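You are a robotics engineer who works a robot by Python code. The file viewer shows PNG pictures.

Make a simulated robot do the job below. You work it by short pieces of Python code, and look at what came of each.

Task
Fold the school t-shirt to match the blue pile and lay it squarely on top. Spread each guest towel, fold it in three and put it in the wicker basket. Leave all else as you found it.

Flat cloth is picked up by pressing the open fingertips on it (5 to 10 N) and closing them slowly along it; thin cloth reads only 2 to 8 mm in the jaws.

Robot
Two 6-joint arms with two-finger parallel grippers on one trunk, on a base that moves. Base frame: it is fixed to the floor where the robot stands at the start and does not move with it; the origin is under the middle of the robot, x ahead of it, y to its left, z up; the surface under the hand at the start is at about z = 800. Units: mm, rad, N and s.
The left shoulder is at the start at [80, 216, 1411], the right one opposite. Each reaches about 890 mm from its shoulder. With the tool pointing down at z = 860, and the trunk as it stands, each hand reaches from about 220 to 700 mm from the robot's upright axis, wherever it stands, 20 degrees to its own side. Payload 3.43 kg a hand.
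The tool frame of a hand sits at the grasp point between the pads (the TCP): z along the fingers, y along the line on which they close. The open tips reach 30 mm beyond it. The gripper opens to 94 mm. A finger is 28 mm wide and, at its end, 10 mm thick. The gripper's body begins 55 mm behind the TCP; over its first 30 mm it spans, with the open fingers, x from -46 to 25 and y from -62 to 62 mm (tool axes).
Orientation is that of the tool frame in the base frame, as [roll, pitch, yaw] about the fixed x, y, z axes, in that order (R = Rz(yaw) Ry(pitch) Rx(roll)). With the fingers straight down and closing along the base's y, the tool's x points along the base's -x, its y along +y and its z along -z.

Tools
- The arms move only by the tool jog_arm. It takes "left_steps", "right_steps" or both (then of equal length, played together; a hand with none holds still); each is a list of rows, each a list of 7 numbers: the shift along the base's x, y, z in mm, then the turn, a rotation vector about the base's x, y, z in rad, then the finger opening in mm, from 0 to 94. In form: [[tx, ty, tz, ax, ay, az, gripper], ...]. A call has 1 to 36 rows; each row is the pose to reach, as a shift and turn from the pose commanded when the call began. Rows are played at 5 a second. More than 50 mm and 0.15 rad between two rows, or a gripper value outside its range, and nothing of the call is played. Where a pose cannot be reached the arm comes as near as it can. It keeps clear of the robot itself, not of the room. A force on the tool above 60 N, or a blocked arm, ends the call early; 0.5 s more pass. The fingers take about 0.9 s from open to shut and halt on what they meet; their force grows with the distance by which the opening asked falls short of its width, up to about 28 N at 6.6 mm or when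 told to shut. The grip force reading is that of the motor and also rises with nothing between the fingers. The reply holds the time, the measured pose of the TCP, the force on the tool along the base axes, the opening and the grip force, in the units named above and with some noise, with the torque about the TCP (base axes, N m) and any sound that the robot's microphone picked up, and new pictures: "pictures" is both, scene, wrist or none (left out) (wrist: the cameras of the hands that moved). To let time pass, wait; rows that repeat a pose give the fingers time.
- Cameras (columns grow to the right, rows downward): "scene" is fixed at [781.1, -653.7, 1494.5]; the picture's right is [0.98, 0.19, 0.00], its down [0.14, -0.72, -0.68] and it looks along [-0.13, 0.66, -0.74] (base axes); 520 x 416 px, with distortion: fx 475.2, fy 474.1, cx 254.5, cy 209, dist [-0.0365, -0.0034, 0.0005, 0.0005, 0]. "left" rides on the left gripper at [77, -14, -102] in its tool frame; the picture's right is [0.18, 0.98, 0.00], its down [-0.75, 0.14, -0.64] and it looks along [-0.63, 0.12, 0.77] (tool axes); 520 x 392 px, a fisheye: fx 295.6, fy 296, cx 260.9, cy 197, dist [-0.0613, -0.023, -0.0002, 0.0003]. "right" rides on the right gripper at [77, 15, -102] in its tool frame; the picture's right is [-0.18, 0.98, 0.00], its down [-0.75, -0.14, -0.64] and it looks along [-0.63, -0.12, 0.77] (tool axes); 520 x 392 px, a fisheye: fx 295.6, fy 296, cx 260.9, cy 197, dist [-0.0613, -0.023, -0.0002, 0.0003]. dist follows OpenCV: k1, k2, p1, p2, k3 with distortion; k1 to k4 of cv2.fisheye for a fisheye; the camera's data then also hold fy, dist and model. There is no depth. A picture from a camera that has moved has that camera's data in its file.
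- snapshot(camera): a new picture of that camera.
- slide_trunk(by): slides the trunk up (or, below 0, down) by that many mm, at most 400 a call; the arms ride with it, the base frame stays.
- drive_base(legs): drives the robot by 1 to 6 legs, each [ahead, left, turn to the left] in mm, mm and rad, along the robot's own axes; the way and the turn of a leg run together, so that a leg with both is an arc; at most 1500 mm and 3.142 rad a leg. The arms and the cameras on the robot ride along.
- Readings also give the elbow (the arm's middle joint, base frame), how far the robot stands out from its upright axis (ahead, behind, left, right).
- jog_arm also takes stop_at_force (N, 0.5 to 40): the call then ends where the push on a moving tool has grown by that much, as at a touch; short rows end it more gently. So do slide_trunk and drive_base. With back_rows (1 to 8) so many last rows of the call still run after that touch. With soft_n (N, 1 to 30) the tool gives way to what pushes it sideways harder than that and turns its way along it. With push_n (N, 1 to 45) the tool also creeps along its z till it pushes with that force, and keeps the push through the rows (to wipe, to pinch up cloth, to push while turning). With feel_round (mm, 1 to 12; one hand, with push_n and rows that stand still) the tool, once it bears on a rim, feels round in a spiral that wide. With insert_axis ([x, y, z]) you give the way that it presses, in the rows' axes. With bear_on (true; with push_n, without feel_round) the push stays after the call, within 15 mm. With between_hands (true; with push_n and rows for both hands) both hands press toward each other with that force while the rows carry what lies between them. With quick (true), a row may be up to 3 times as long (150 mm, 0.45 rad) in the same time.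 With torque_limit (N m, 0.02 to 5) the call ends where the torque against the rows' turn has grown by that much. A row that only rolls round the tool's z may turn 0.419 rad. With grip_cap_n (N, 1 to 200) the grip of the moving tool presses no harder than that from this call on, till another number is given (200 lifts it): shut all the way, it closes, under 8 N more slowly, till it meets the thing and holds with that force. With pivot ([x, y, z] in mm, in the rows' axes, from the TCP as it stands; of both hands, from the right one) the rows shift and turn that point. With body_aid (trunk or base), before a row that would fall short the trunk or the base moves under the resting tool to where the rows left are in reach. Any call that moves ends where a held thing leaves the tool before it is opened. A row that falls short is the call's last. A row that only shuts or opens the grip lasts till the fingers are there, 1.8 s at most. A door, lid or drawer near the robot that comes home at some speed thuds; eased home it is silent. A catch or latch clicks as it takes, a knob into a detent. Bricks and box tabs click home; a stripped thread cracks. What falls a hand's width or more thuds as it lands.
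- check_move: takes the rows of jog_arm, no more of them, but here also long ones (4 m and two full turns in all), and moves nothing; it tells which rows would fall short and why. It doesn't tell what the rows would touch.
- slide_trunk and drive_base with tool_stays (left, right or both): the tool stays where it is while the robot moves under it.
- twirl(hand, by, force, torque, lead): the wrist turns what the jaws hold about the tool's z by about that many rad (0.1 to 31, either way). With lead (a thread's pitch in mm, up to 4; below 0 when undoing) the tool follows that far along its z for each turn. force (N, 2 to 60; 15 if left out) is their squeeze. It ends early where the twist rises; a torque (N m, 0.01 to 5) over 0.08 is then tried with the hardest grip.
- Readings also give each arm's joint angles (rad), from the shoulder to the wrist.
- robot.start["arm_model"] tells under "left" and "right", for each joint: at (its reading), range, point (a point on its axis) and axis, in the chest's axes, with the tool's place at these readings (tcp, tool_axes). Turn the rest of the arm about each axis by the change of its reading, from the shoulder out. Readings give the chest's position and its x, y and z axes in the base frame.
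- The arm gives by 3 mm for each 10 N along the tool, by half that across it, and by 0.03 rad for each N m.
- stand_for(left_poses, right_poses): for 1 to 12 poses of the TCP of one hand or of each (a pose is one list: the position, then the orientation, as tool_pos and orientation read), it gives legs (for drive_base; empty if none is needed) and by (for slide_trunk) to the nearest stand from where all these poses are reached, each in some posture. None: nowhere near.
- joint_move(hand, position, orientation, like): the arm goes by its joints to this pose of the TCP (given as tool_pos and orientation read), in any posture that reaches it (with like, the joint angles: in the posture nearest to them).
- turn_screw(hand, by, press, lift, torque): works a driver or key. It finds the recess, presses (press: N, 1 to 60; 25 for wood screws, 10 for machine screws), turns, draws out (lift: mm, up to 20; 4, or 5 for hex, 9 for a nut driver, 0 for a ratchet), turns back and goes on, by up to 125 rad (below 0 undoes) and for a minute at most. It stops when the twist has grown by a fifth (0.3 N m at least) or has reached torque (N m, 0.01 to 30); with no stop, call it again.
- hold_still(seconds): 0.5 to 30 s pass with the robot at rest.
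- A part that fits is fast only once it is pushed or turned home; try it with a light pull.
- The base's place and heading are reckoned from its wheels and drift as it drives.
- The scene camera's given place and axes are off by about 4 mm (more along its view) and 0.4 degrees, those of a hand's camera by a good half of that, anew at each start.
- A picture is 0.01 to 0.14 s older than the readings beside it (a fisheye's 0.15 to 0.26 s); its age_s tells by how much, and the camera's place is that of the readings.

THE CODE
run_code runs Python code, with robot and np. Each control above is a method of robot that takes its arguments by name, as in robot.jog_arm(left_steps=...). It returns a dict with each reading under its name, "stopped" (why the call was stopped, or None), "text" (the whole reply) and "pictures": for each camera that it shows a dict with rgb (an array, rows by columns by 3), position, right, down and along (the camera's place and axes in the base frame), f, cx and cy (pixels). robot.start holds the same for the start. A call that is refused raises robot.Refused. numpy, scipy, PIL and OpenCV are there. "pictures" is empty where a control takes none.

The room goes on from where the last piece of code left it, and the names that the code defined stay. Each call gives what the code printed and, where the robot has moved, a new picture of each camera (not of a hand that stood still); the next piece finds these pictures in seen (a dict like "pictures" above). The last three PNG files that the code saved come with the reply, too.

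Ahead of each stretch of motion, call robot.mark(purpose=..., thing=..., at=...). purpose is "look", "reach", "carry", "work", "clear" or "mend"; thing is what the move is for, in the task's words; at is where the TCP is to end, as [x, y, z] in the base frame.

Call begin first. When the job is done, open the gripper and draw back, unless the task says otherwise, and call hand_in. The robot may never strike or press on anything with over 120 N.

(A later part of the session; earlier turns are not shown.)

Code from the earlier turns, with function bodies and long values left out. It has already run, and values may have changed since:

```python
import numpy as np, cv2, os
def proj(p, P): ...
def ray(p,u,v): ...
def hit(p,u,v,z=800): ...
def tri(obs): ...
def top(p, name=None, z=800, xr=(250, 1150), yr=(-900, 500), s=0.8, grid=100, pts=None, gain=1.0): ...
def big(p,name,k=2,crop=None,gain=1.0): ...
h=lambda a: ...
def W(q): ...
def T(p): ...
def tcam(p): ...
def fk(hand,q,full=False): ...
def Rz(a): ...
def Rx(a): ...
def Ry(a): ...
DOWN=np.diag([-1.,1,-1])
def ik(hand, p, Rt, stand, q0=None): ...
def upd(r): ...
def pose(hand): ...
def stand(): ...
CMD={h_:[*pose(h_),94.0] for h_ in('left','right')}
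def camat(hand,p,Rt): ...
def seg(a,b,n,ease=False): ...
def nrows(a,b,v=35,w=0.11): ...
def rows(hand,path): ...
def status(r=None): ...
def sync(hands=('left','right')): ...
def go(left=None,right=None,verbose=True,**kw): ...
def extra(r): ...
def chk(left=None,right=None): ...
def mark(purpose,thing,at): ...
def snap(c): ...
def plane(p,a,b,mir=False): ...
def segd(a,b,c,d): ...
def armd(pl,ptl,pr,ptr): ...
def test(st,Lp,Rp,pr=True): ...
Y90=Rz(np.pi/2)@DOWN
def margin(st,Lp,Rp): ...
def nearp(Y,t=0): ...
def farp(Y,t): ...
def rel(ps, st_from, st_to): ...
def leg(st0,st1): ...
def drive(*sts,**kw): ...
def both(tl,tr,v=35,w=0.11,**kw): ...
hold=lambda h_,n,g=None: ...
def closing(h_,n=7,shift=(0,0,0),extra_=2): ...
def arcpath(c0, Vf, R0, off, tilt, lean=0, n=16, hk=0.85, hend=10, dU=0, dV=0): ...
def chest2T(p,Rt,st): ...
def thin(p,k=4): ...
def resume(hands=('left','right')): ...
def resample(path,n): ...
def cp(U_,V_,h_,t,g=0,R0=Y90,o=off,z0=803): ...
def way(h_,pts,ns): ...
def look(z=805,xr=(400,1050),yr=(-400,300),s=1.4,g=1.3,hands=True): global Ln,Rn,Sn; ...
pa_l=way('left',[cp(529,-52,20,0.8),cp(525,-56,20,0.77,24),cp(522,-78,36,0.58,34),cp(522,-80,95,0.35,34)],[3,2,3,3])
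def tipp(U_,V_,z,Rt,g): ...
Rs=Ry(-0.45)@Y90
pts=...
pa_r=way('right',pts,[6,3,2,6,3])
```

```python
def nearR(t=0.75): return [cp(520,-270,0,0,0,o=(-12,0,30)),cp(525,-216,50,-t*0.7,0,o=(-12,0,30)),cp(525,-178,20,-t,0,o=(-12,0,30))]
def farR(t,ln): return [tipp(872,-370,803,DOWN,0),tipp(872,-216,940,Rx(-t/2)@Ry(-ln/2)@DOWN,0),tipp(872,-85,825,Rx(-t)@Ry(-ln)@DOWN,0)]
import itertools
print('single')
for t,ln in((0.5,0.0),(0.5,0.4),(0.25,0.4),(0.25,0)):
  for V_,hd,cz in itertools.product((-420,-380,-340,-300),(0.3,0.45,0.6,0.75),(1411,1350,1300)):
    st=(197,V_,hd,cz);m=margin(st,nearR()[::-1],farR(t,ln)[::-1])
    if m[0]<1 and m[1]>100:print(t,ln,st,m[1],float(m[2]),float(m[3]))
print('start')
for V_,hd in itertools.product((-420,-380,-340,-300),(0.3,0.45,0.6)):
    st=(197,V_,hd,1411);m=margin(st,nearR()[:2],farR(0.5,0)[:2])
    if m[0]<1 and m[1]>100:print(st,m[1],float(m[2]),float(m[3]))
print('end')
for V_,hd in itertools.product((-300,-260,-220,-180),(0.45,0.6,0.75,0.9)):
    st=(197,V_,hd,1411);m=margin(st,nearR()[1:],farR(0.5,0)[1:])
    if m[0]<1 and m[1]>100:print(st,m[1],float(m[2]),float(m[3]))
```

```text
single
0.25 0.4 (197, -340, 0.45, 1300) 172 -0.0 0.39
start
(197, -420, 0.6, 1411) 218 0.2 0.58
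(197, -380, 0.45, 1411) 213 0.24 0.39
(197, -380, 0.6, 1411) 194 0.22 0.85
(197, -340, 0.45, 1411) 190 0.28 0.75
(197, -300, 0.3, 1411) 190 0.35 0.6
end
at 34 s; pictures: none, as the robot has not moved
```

```python
for t,ln in((0.5,0.3),(0.4,0.2),(0.3,0.3),(0.5,0)):
  for V_,hd,cz in itertools.product((-340,-300,-260,-220,-180),(0.45,0.6,0.75,0.9),(1411,1350)):
    st=(197,V_,hd,cz);m=margin(st,nearR()[:0:-1],farR(t,ln)[:0:-1])
    if m[0]<1 and m[1]>90:print(t,ln,st,m[1],float(m[2]),float(m[3]))
```

```text
0.5 0.3 (197, -300, 0.9, 1411) 179 0.11 0.53
0.5 0.3 (197, -260, 0.6, 1350) 164 0.0 0.55
0.5 0.3 (197, -260, 0.75, 1411) 173 0.13 0.46
0.5 0.3 (197, -220, 0.45, 1350) 157 0.04 0.42
0.5 0.3 (197, -220, 0.6, 1411) 167 0.15 0.3
0.5 0.3 (197, -180, 0.45, 1350) 134 0.03 0.78
0.4 0.2 (197, -300, 0.9, 1411) 184 0.08 0.62
0.4 0.2 (197, -260, 0.75, 1411) 179 0.1 0.56
0.4 0.2 (197, -220, 0.45, 1350) 165 0.01 0.48
0.4 0.2 (197, -220, 0.6, 1411) 173 0.13 0.44
0.4 0.2 (197, -180, 0.45, 1350) 141 0.0 0.79
0.3 0.3 (197, -340, 0.75, 1350) 199 0.01 0.74
0.3 0.3 (197, -340, 0.9, 1411) 207 0.13 0.69
0.3 0.3 (197, -300, 0.6, 1350) 194 0.03 0.68
0.3 0.3 (197, -300, 0.75, 1411) 202 0.15 0.65
0.3 0.3 (197, -300, 0.9, 1411) 184 0.12 0.92
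0.3 0.3 (197, -260, 0.45, 1350) 187 0.07 0.6
0.3 0.3 (197, -260, 0.6, 1411) 196 0.18 0.58
0.3 0.3 (197, -260, 0.6, 1350) 170 0.01 0.93
0.3 0.3 (197, -260, 0.75, 1411) 179 0.14 0.89
0.3 0.3 (197, -220, 0.45, 1411) 190 0.21 0.44
0.3 0.3 (197, -220, 0.45, 1350) 164 0.05 0.87
0.3 0.3 (197, -220, 0.6, 1411) 174 0.17 0.84
0.3 0.3 (197, -220, 0.6, 1350) 147 0.0 1.1
0.3 0.3 (197, -180, 0.45, 1411) 167 0.2 0.76
0.3 0.3 (197, -180, 0.45, 1350) 140 0.04 1.04
at 34 s; pictures: none, as the robot has not moved
```

```python
pts=[tipp(843,-62,872,Rs,8),tipp(843,-46,830,Rs,8),tipp(843,-72,819,Rs,8),tipp(845,-188,818,Rs,8),tipp(855,-260,885,Ry(-0.2)@Rz(1.1)@DOWN,36)]
pa_r=way('right',pts,[6,3,2,6,5])
tl=[np.array([520,-60,912.]),Y90,38]
pa_l=way('left',[tl,tl],[4,len(pa_r)-4])
print(margin(stand(),pa_l,pa_r),robot.check_move(left_steps=rows('left',pa_l),right_steps=rows('right',pa_r))['text'])
mark('work','school t-shirt',pa_r[-6][0])
go(pa_l,pa_r)
look()
```

```text
(0.0, 153, np.float64(0.08), np.float64(0.9)) every row is in reach
t=39.4 stop=None stand=[ 194.56 -299.94    0.6  1411.1 ]
 left: p=[519.8 -60.5 912.4] z=[ 0. -0. -1.] y=[-1.  0. -0.] F=[1.5 0.4 0.1] w=37.4 gf=0.1 q=[-0.56  0.08  0.    1.81  0.   -1.89  1.53]
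 right: p=[ 848.5 -260.   915.1] z=[ 0.2  -0.   -0.98] y=[-0.87  0.46 -0.18] F=[ 0.2  1.3 -1.3] w=36.1 gf=0.1 q=[ 0.21  0.3   0.    1.51 -0.08 -1.63 -0.72]
  >> left joints allow a turn about the tool's z of: [4.538, -1.396]
  >> right joints allow a turn about the tool's z of: [3.665, -2.269]
at 39 s; pictures: scene, right, left, a.png, b.png, c.png
```

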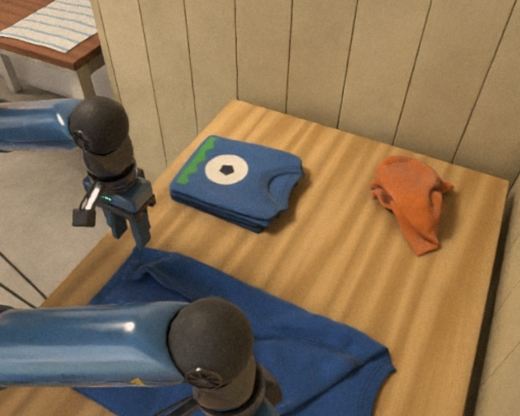

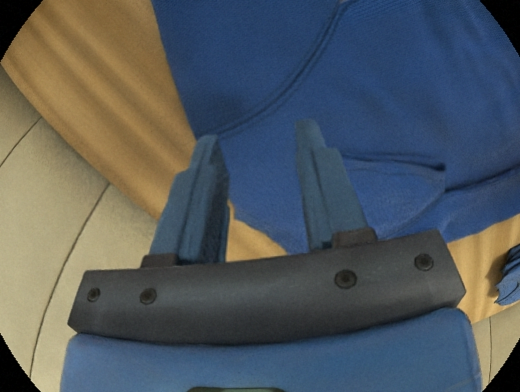

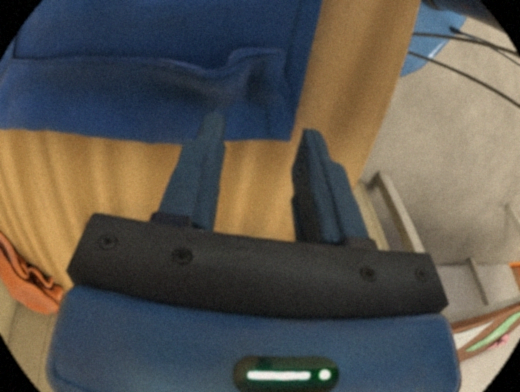

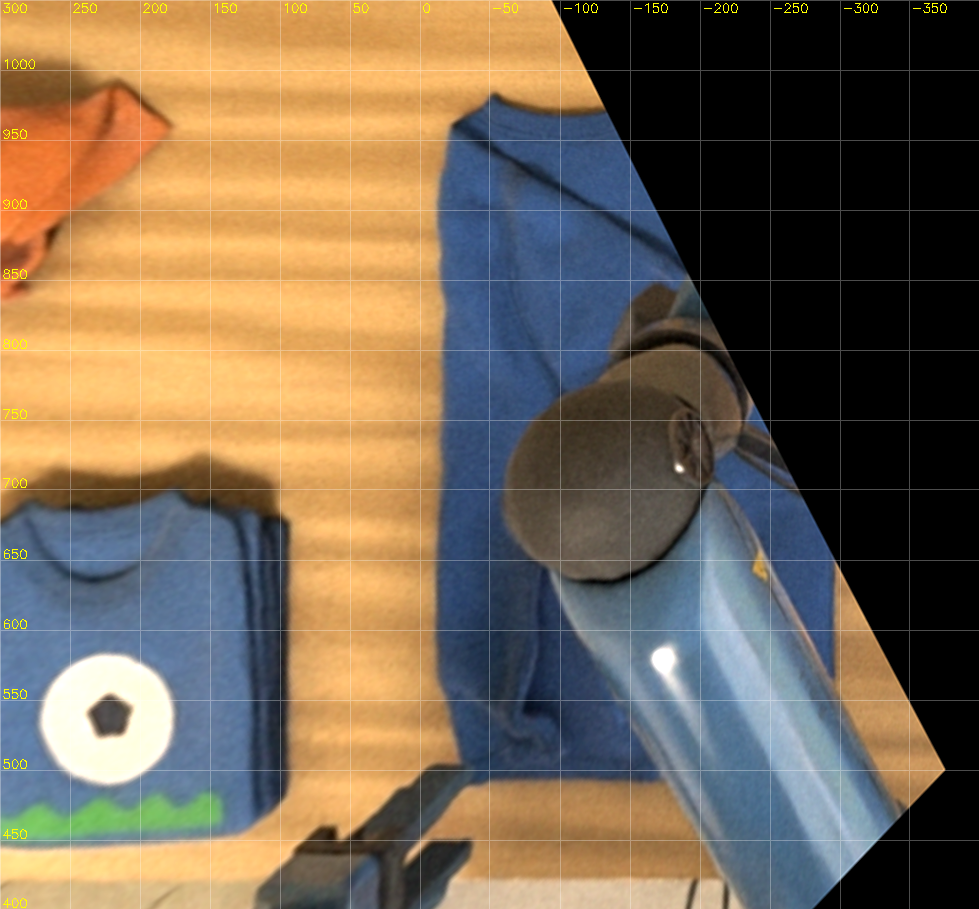

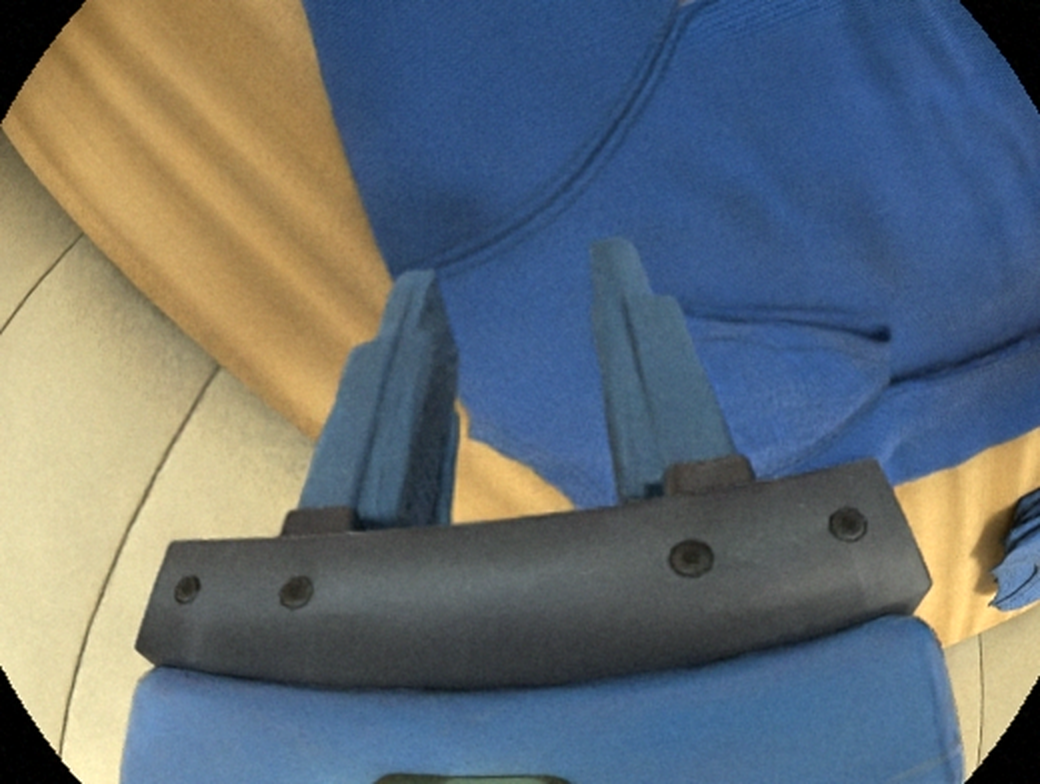

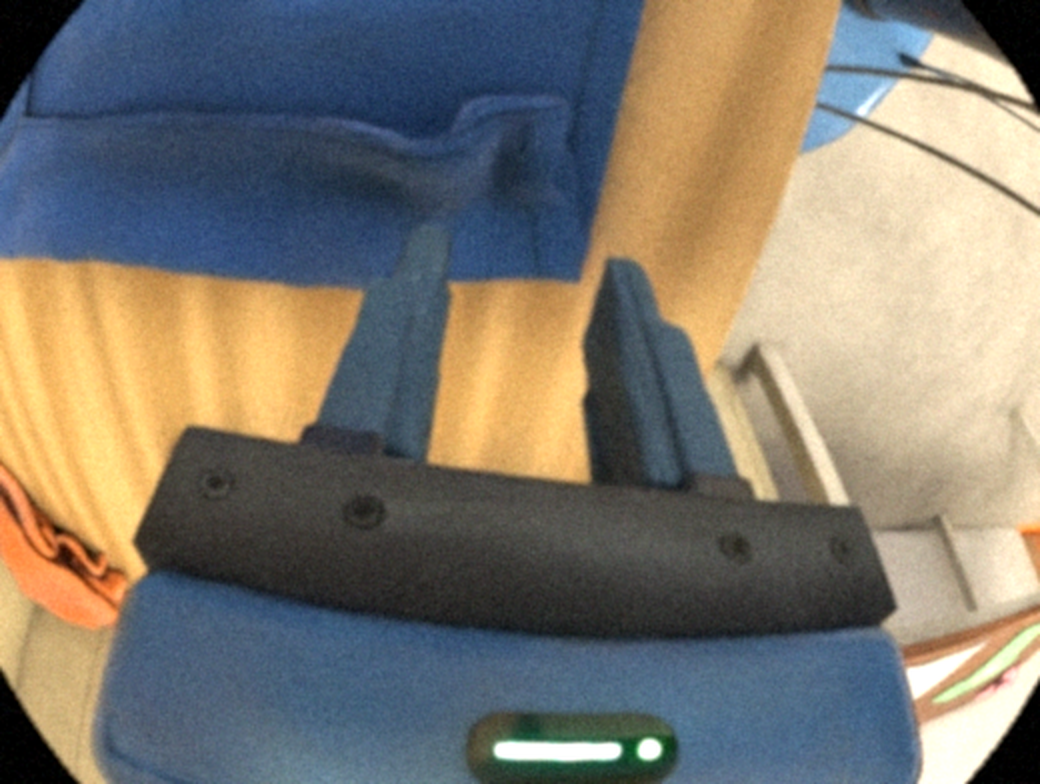

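```python
nr=[tipp(512,-269,803,DOWN,30),tipp(512,-220,848,Rx(-0.4)@DOWN,0),tipp(512,-170,818,Rx(-0.7)@DOWN,0)]
fr=[tipp(868,-368,803,DOWN,36),tipp(868,-230,925,Rx(-0.2)@Ry(-0.15)@DOWN,0),tipp(868,-85,822,Rx(-0.4)@Ry(-0.25)@DOWN,0)]
st3=(197,-350,0.48,1411);st4=(197,-235,0.6,1411)
print(margin(st3,nr[:2],fr[:2]),margin(st4,nr[1:],fr[1:]))
mark('reach','school t-shirt',(868,-368,890))
drive(st3)
tl=[np.array([512,-269,885.]),DOWN,30];tr=[np.array([868,-368,885.]),DOWN,36]
pl,pr=both(tl,tr);print(margin(stand(),pl,pr),robot.check_move(left_steps=rows('left',pl),right_steps=rows('right',pr))['text'])
go(pl,pr)
Rn=snap('right');Ln=snap('left');Sn=snap('scene')
top(Rn,'a.png',z=803,xr=(740,1040),yr=(-500,-200),s=2.5,grid=50,gain=1.3)
top(Ln,'b.png',z=803,xr=(400,700),yr=(-420,-120),s=2.5,grid=50,gain=1.3)
```

```text
(0.0, 203, np.float64(0.29), np.float64(0.95)) (0.0, 172, np.float64(0.19), np.float64(0.42))
t=41.0 stop=None stand=[ 197.03 -350.67    0.48 1411.1 ]
 left: p=[ 547.9 -153.   913. ] z=[ 0.  0. -1.] y=[-0.99  0.12 -0.  ] F=[ 1.8 -0.9  2.7] w=37.4 gf=0.1 q=[-0.56  0.08  0.    1.81  0.   -1.89  1.53]
 right: p=[ 852.1 -389.   914.5] z=[ 0.2  -0.02 -0.98] y=[-0.81  0.55 -0.18] F=[-0.9 -0.5  0.2] w=36.1 gf=0.0 q=[ 0.21  0.3   0.    1.51 -0.08 -1.62 -0.72]
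(0.0, 190, np.float64(0.12), np.float64(1.15)) every row is in reach
t=44.9 stop=None stand=[ 192.73 -349.08    0.48 1411.1 ]
 left: p=[ 511.4 -267.1  885.6] z=[-0.01  0.   -1.  ] y=[-0.  1.  0.] F=[ 2.3 -0.4  1. ] w=31.3 gf=0.1 q=[-0.88  0.06  0.    1.75  0.   -1.82  0.4 ]
 right: p=[ 867.4 -365.7  886. ] z=[ 0. -0. -1.] y=[-0.  1. -0.] F=[-1.2  1.4  1.6] w=36.1 gf=0.0 q=[ 0.21  0.48  0.    1.16 -0.   -1.64  0.27]
  >> left joints allow a turn about the tool's z of: [3.316, -2.618]
  >> right joints allow a turn about the tool's z of: [2.618, -3.142]
at 45 s; pictures: scene, right, left, a.png, b.png
```

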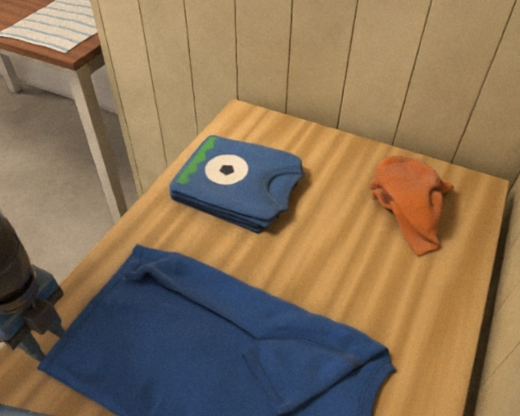

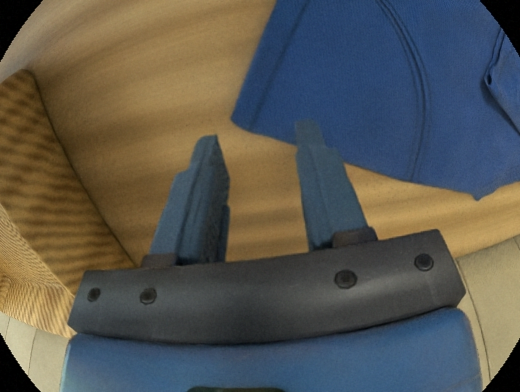

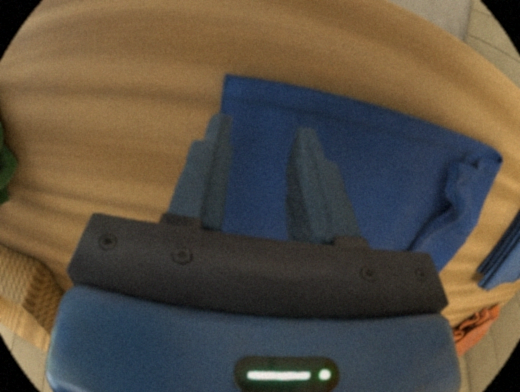

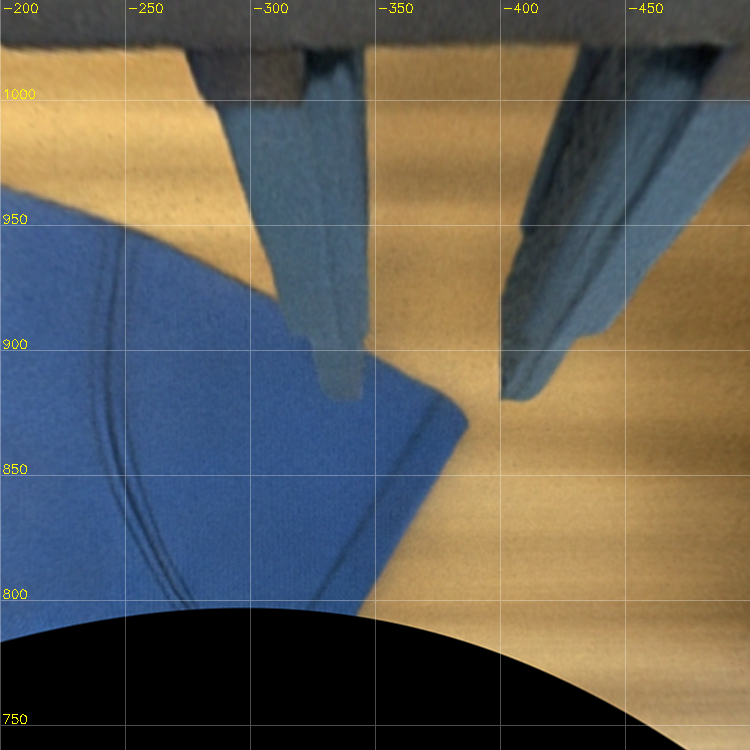

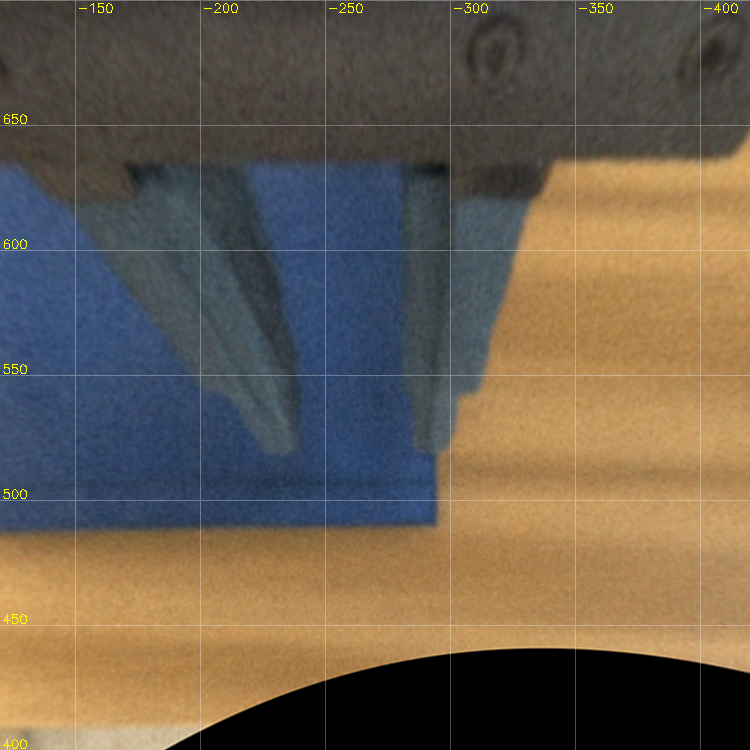

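```python
def pinchrows(h_,shift,n0=4,n=6,ex=2):
    return hold(h_,n0)+closing(h_,n,shift,ex)
tl=[np.array([506,-269,837.]),DOWN,30];tr=[np.array([866,-358,837.]),DOWN,34]
mark('reach','school t-shirt',(866,-358,833))
sync();pl,pr=both(tl,tr,v=18);go(pl,pr,verbose=False)
mark('work','school t-shirt',(866,-345,833))
go(pinchrows('left',(0,11,0)),pinchrows('right',(0,13,0)),push_n=7)
look()
```

```text
t=48.9 stop=None stand=[ 192.73 -349.08    0.48 1411.1 ]
 left: p=[ 506.  -258.8  833.2] z=[ 0.01 -0.   -1.  ] y=[-0.  1. -0.] F=[ 0.6 -2.4  6.3] w=5.4 gf=6.5 q=[-0.87  0.02  0.    1.63 -0.   -1.65  0.39]
 right: p=[ 866.9 -345.9  833. ] z=[-0.    0.01 -1.  ] y=[-0.    1.    0.01] F=[ 0.7 -2.4  7.6] w=5.2 gf=5.4 q=[ 0.18  0.53  0.    0.91  0.   -1.44  0.3 ]
  >> left joints allow a turn about the tool's z of: [3.316, -2.618]
  >> right joints allow a turn about the tool's z of: [2.618, -3.316]
at 49 s; pictures: scene, right, left, a.png, b.png, c.png
```

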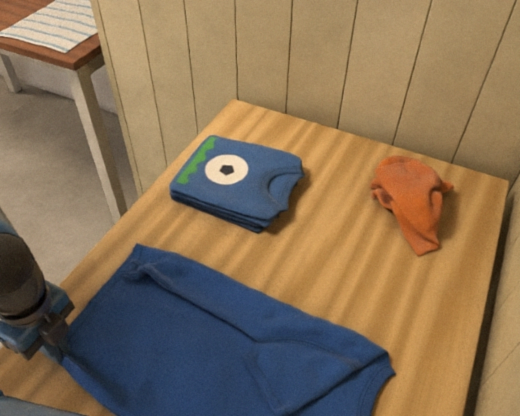

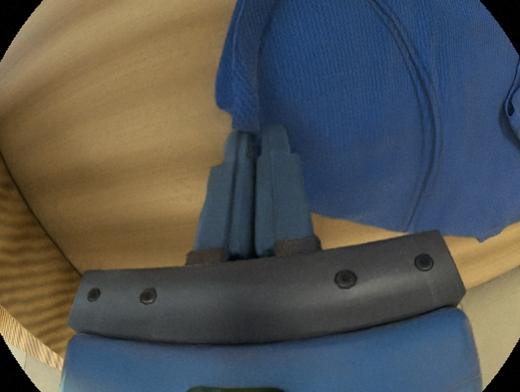

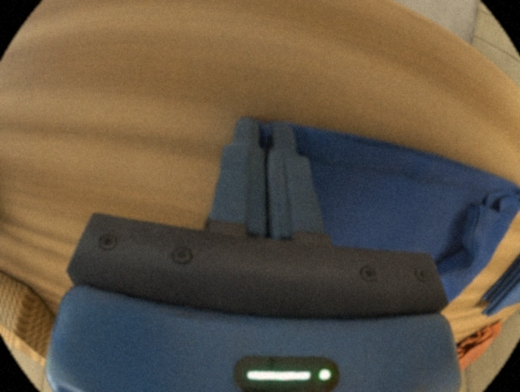

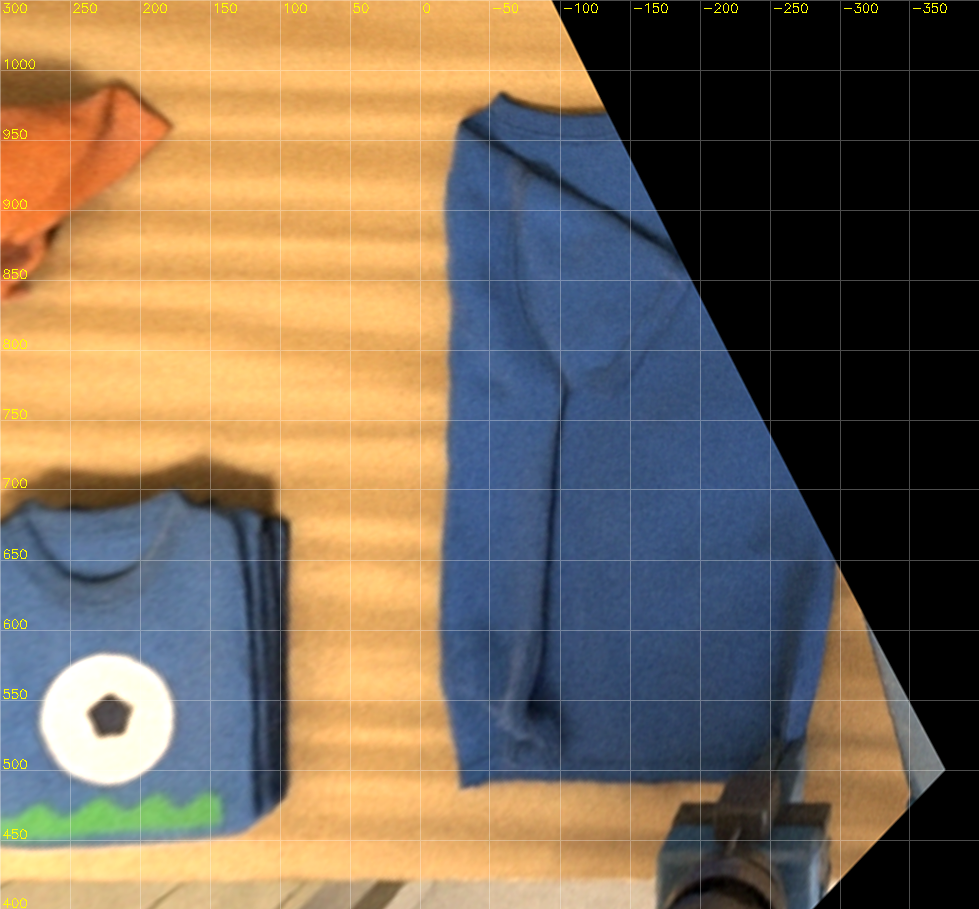

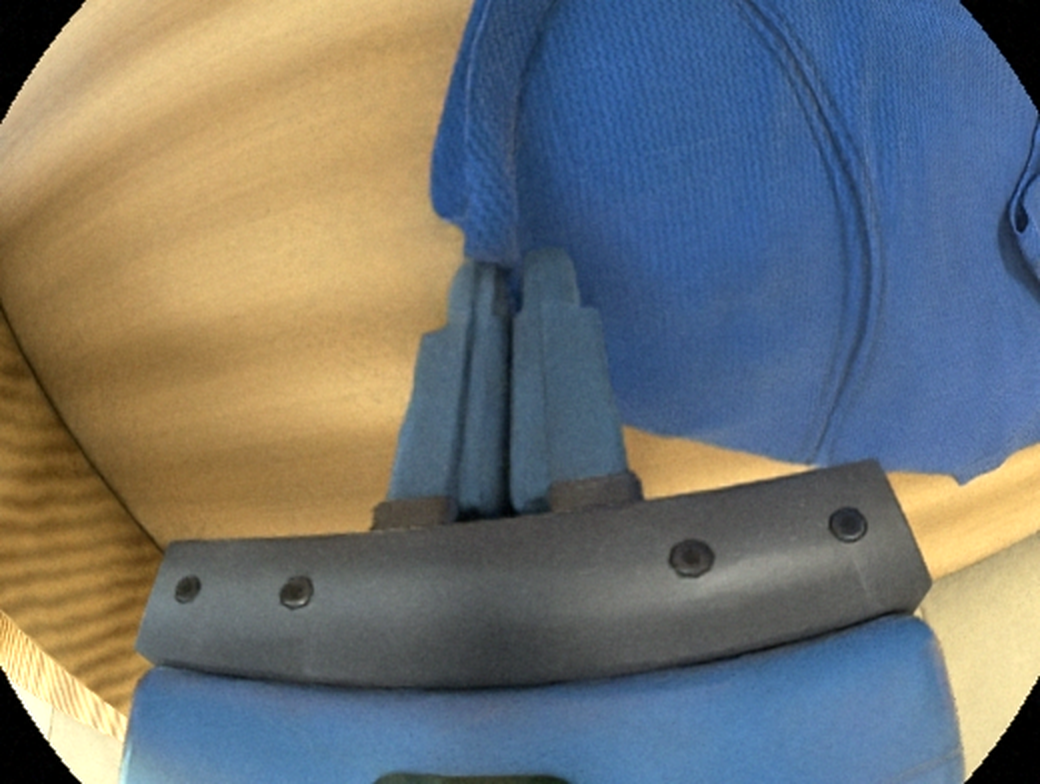

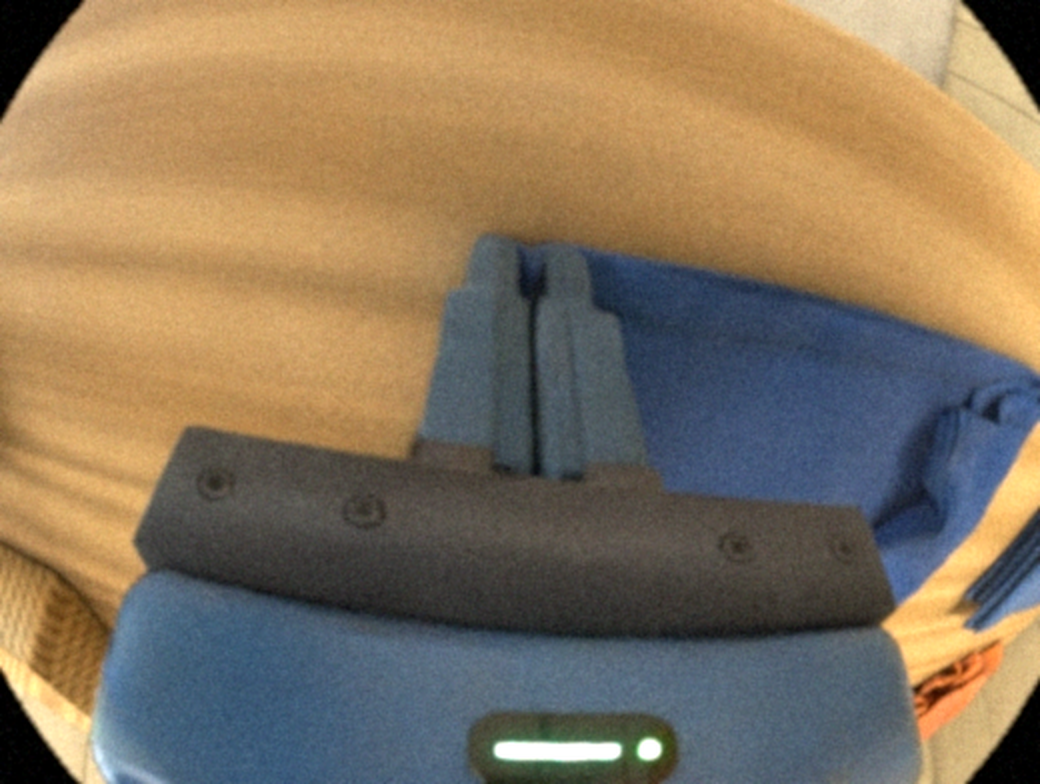

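```python
def press_fix(hands=('left','right'),dz=2.2):
    for h_ in hands: CMD[h_][0]=CMD[h_][0]+CMD[h_][1][:,2]*dz
press_fix()
nr=[tipp(506,-228,838,Rx(-0.35)@DOWN,0),tipp(506,-178,820,Rx(-0.7)@DOWN,0)]
fr=[tipp(866,-232,920,Rx(-0.2)@Ry(-0.1)@DOWN,0),tipp(866,-98,825,Rx(-0.45)@Ry(-0.22)@DOWN,0)]
pl=way('left',nr[:1],[7]);pr=way('right',fr[:1],[7])
st4=(197,-232,0.62,1411)
print(margin(stand(),pl,pr),margin(st4,nr,fr),robot.check_move(left_steps=rows('left',pl),right_steps=rows('right',pr))['text'])
mark('work','school t-shirt',pr[-1][0])
go(pl,pr)
drive(st4,tool_stays='both')
look()
```

```text
(0.0, 213, np.float64(0.31), np.float64(0.92)) (7.3, 166, np.float64(0.17), np.float64(1.47)) every row is in reach
t=50.9 stop=None stand=[ 192.71 -348.98    0.48 1411.1 ]
 left: p=[ 506.3 -216.5  865.7] z=[-0.   -0.35 -0.94] y=[-0.    0.94 -0.35] F=[ 1.9 -0.4  0.7] w=5.2 gf=5.9 q=[-0.55 -0.04  0.    1.77  0.35 -1.69  0.12]
 right: p=[ 861.7 -225.1  948.3] z=[ 0.09 -0.2  -0.98] y=[ 0.    0.98 -0.2 ] F=[-0.3 -1.4 -1.2] w=5.0 gf=4.3 q=[-0.11  0.67  0.    1.02 -0.22 -1.72  0.55]
  >> left joints allow a turn about the tool's z of: [2.967, -2.793]
  >> right joints allow a turn about the tool's z of: [2.443, -3.491]
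t=54.0 stop=None stand=[ 201.83 -239.91    0.63 1411.1 ]
 left: p=[ 505.9 -216.9  865.9] z=[-0.   -0.35 -0.94] y=[-0.    0.94 -0.35] F=[ 1.3 -0.7  0.9] w=5.2 gf=6.6 q=[-0.98  0.09  0.    1.61  0.34 -1.57  0.37]
 right: p=[ 862.4 -225.2  947.9] z=[ 0.1  -0.2  -0.97] y=[-0.    0.98 -0.21] F=[-1.3  1.8 -0.3] w=5.0 gf=4.4 q=[ 0.25  0.38  0.    1.49 -0.24 -1.85  0.3 ]
at 54 s; pictures: scene, right, left, a.png, b.png, c.png
```

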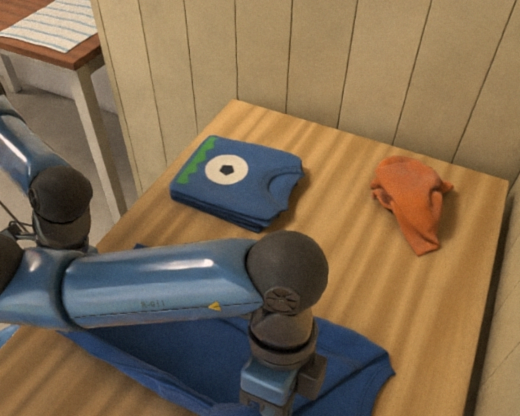

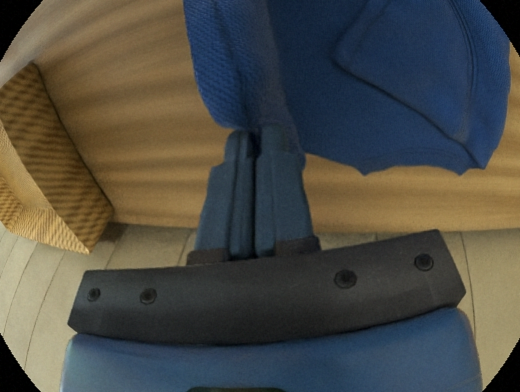

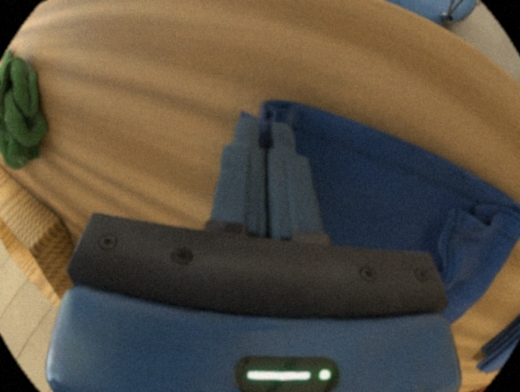

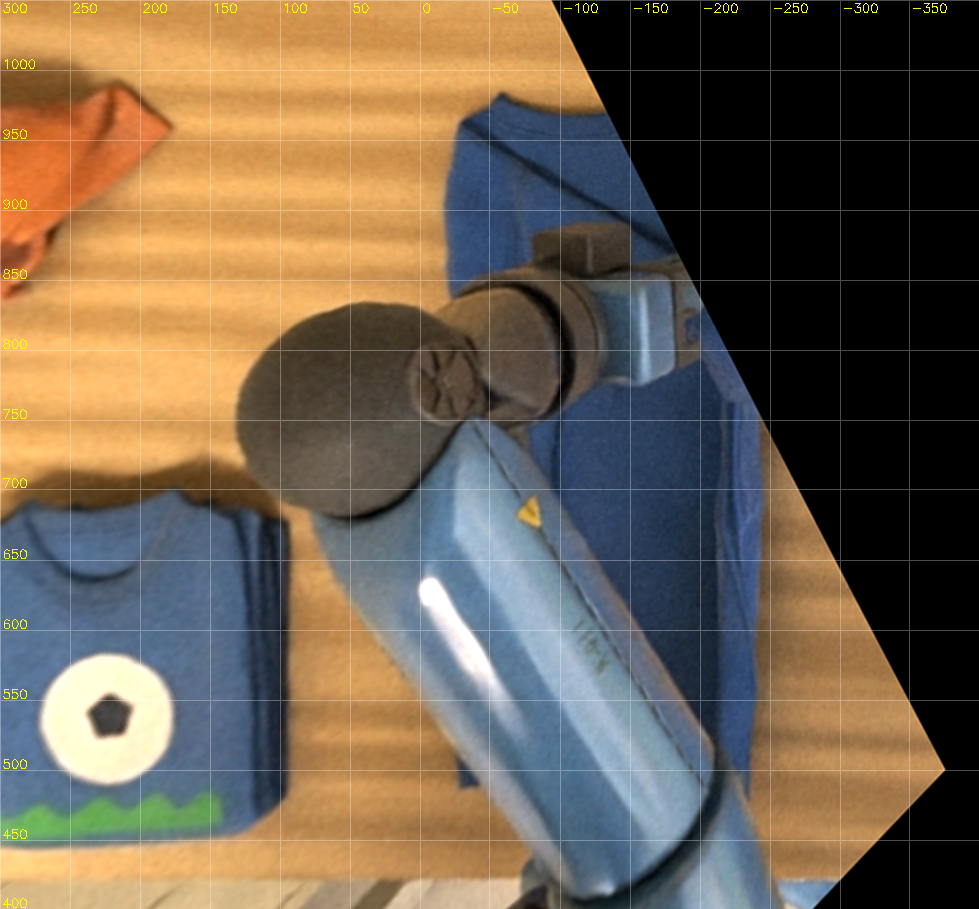

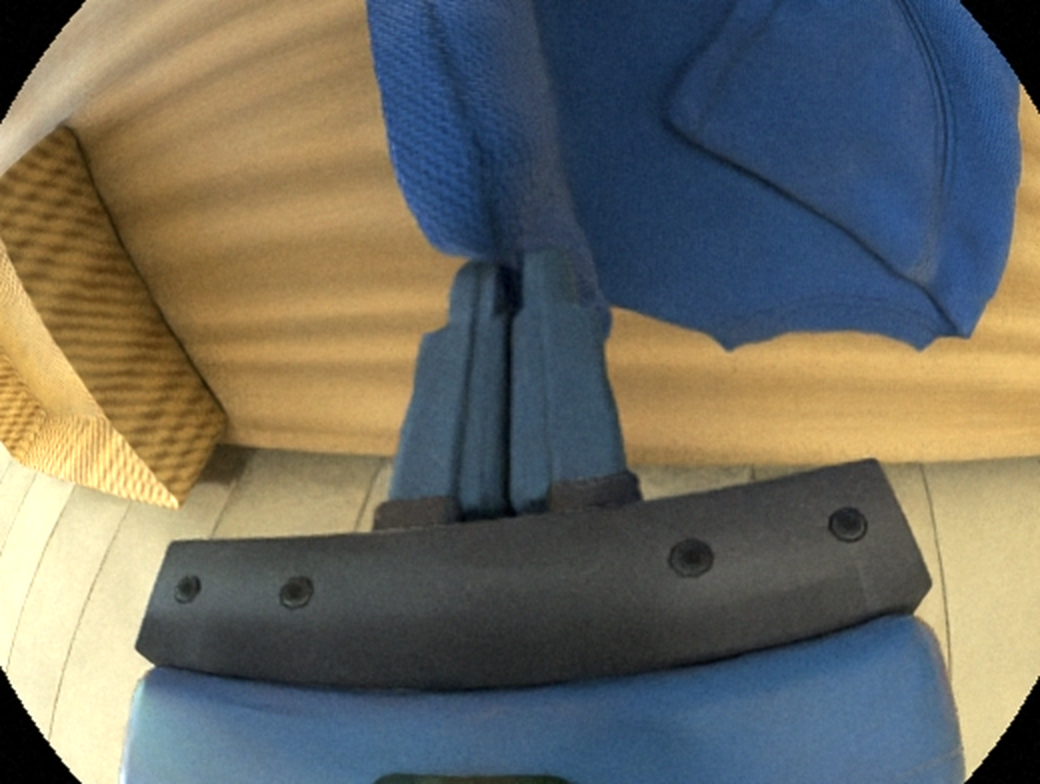

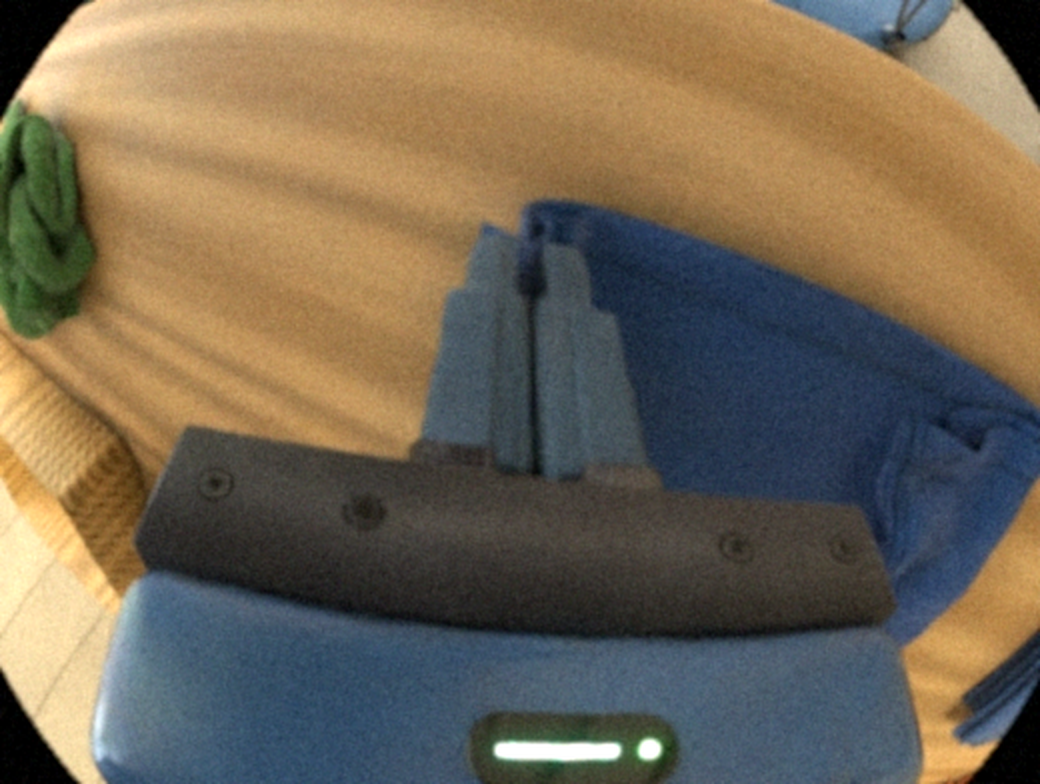

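```python
fr[1]=tipp(866,-98,828,Rx(-0.42)@Ry(-0.25)@DOWN,0)
pl=way('left',nr[1:],[8]);pr=way('right',fr[1:],[8])
print(margin(stand(),pl,pr),robot.check_move(left_steps=rows('left',pl),right_steps=rows('right',pr))['text'])
mark('work','school t-shirt',pr[-1][0])
go(pl,pr)
look()
```

```text
(0.0, 172, np.float64(0.2), np.float64(0.67)) every row is in reach
t=56.2 stop=None stand=[ 201.78 -239.72    0.63 1411.1 ]
 left: p=[ 505.8 -157.9  843.6] z=[-0.   -0.65 -0.76] y=[-0.    0.76 -0.65] F=[ 0.3 -1.4  1. ] w=5.1 gf=6.2 q=[-0.66  0.04  0.    1.49  0.7  -1.51  0.  ]
 right: p=[858.6 -84.8 854.3] z=[ 0.25 -0.4  -0.88] y=[ 0.    0.91 -0.41] F=[ 0.3 -0.2 -0.8] w=5.0 gf=4.1 q=[-0.08  0.65  0.    0.7  -0.48 -1.44  0.75]
  >> left joints allow a turn about the tool's z of: [2.967, -2.967]
  >> right joints allow a turn about the tool's z of: [2.269, -3.665]
at 56 s; pictures: scene, right, left, a.png, b.png, c.png
```

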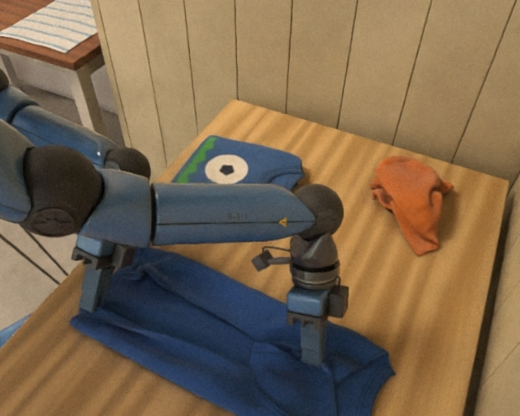

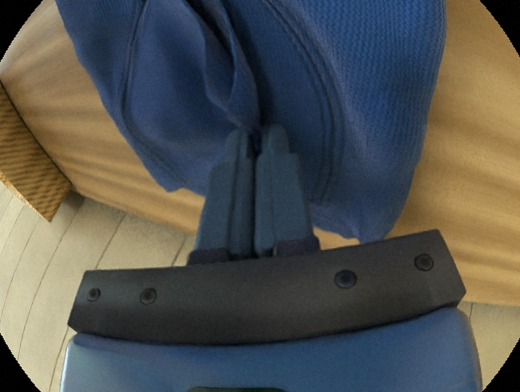

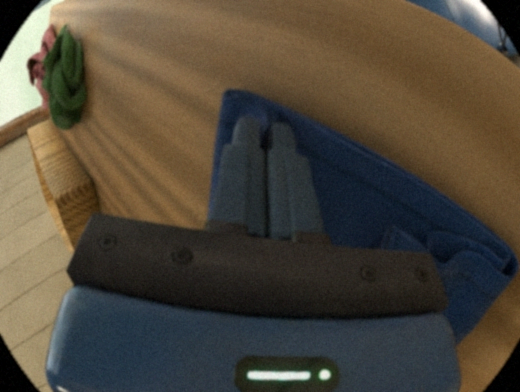

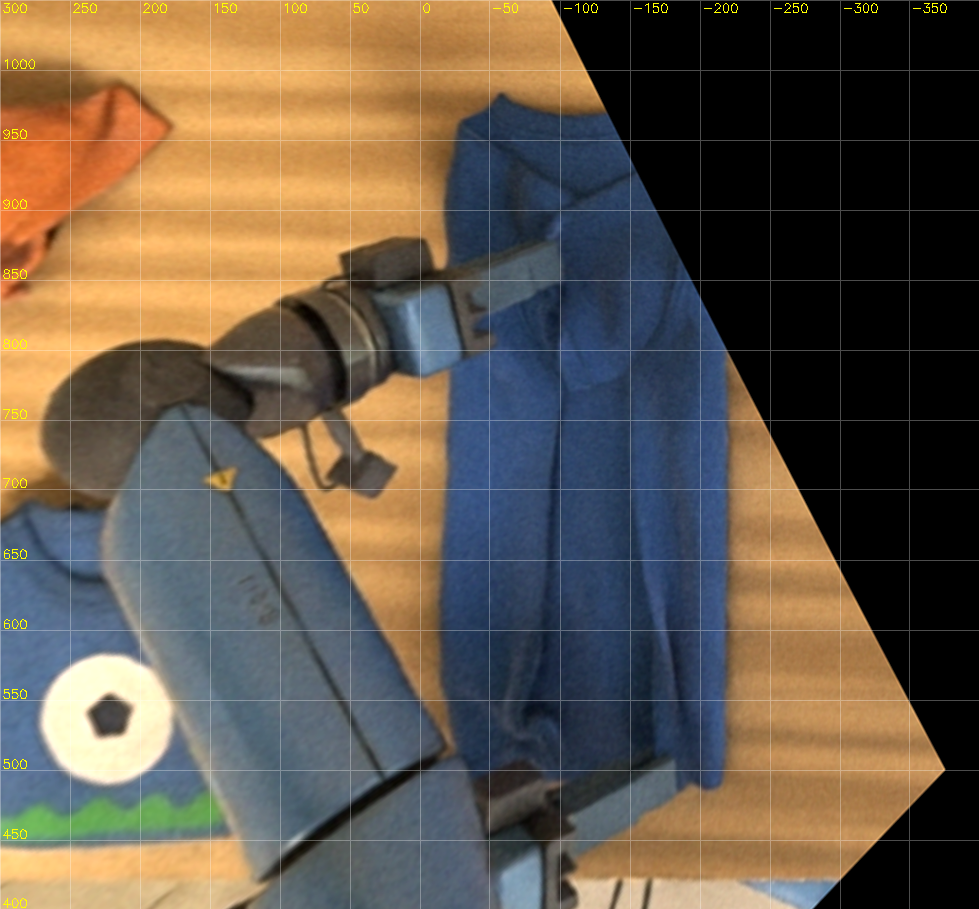

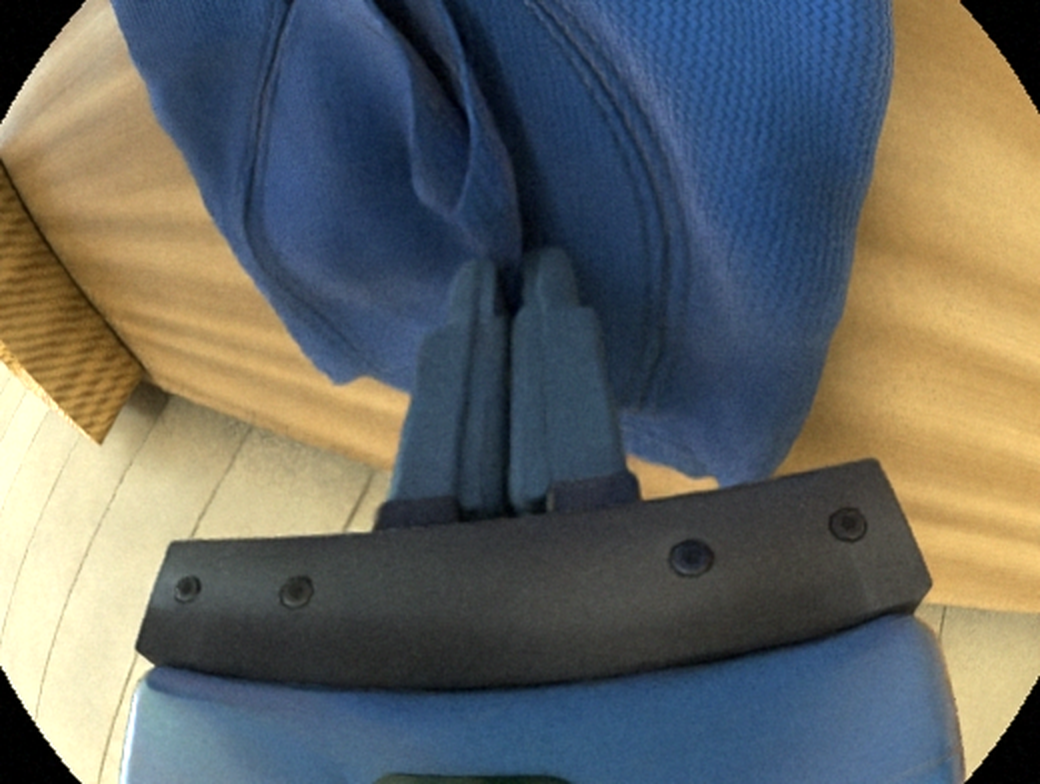

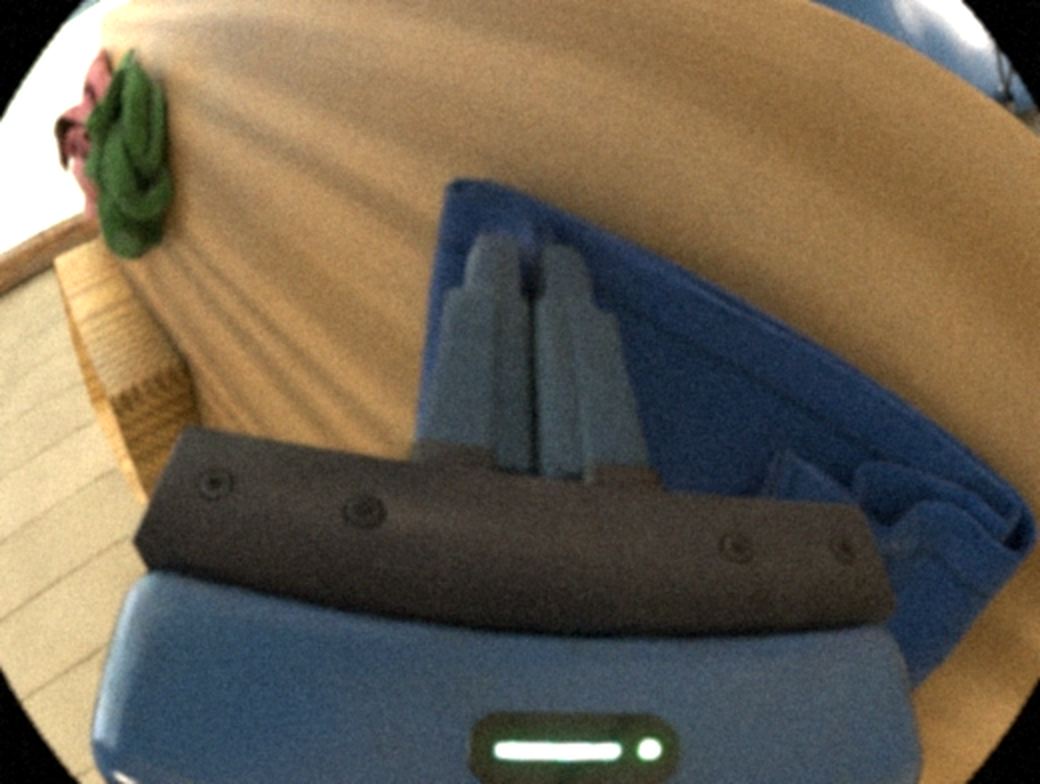

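```python
Rl=Rx(-0.7)@DOWN;Rr=Rx(-0.42)@Ry(-0.25)@DOWN
pl=way('left',[tipp(506,-164,820,Rl,0),tipp(506,-164,826,Rl,22),tipp(506,-120,838,Rl,26),tipp(500,-90,885,Rx(-0.3)@DOWN,30)],[2,3,3,3])
pr=way('right',[tipp(866,-88,828,Rr,0),tipp(866,-86,832,Rr,22),tipp(862,-45,842,Rx(-0.25)@Ry(-0.35)@DOWN,26),tipp(820,-60,900,Rx(-0.05)@Ry(-0.2)@DOWN,30)],[2,3,3,3])
print(margin(stand(),pl,pr),robot.check_move(left_steps=rows('left',pl),right_steps=rows('right',pr))['text'])
mark('clear','school t-shirt',pr[-1][0])
go(pl,pr)
look()
```

```text
(0.0, 191, np.float64(0.15), np.float64(0.59)) every row is in reach
t=59.8 stop=None stand=[ 201.78 -239.72    0.63 1411.1 ]
 left: p=[499.1 -80.  912.9] z=[-0.   -0.3  -0.95] y=[-0.01  0.95 -0.3 ] F=[ 0.1 -1.7  1.5] w=30.3 gf=0.1 q=[-0.65  0.02  0.    1.85  0.31 -1.85  0.12]
 right: p=[813.3 -56.9 929.7] z=[ 0.2  -0.05 -0.98] y=[-0.    1.   -0.05] F=[-1.4 -0.6 -0.2] w=30.1 gf=0.1 q=[-0.06  0.4   0.    1.41 -0.16 -1.68  0.65]
  >> left joints allow a turn about the tool's z of: [2.967, -2.793]
  >> right joints allow a turn about the tool's z of: [2.269, -3.665]
at 60 s; pictures: scene, right, left, a.png, b.png, c.png
```

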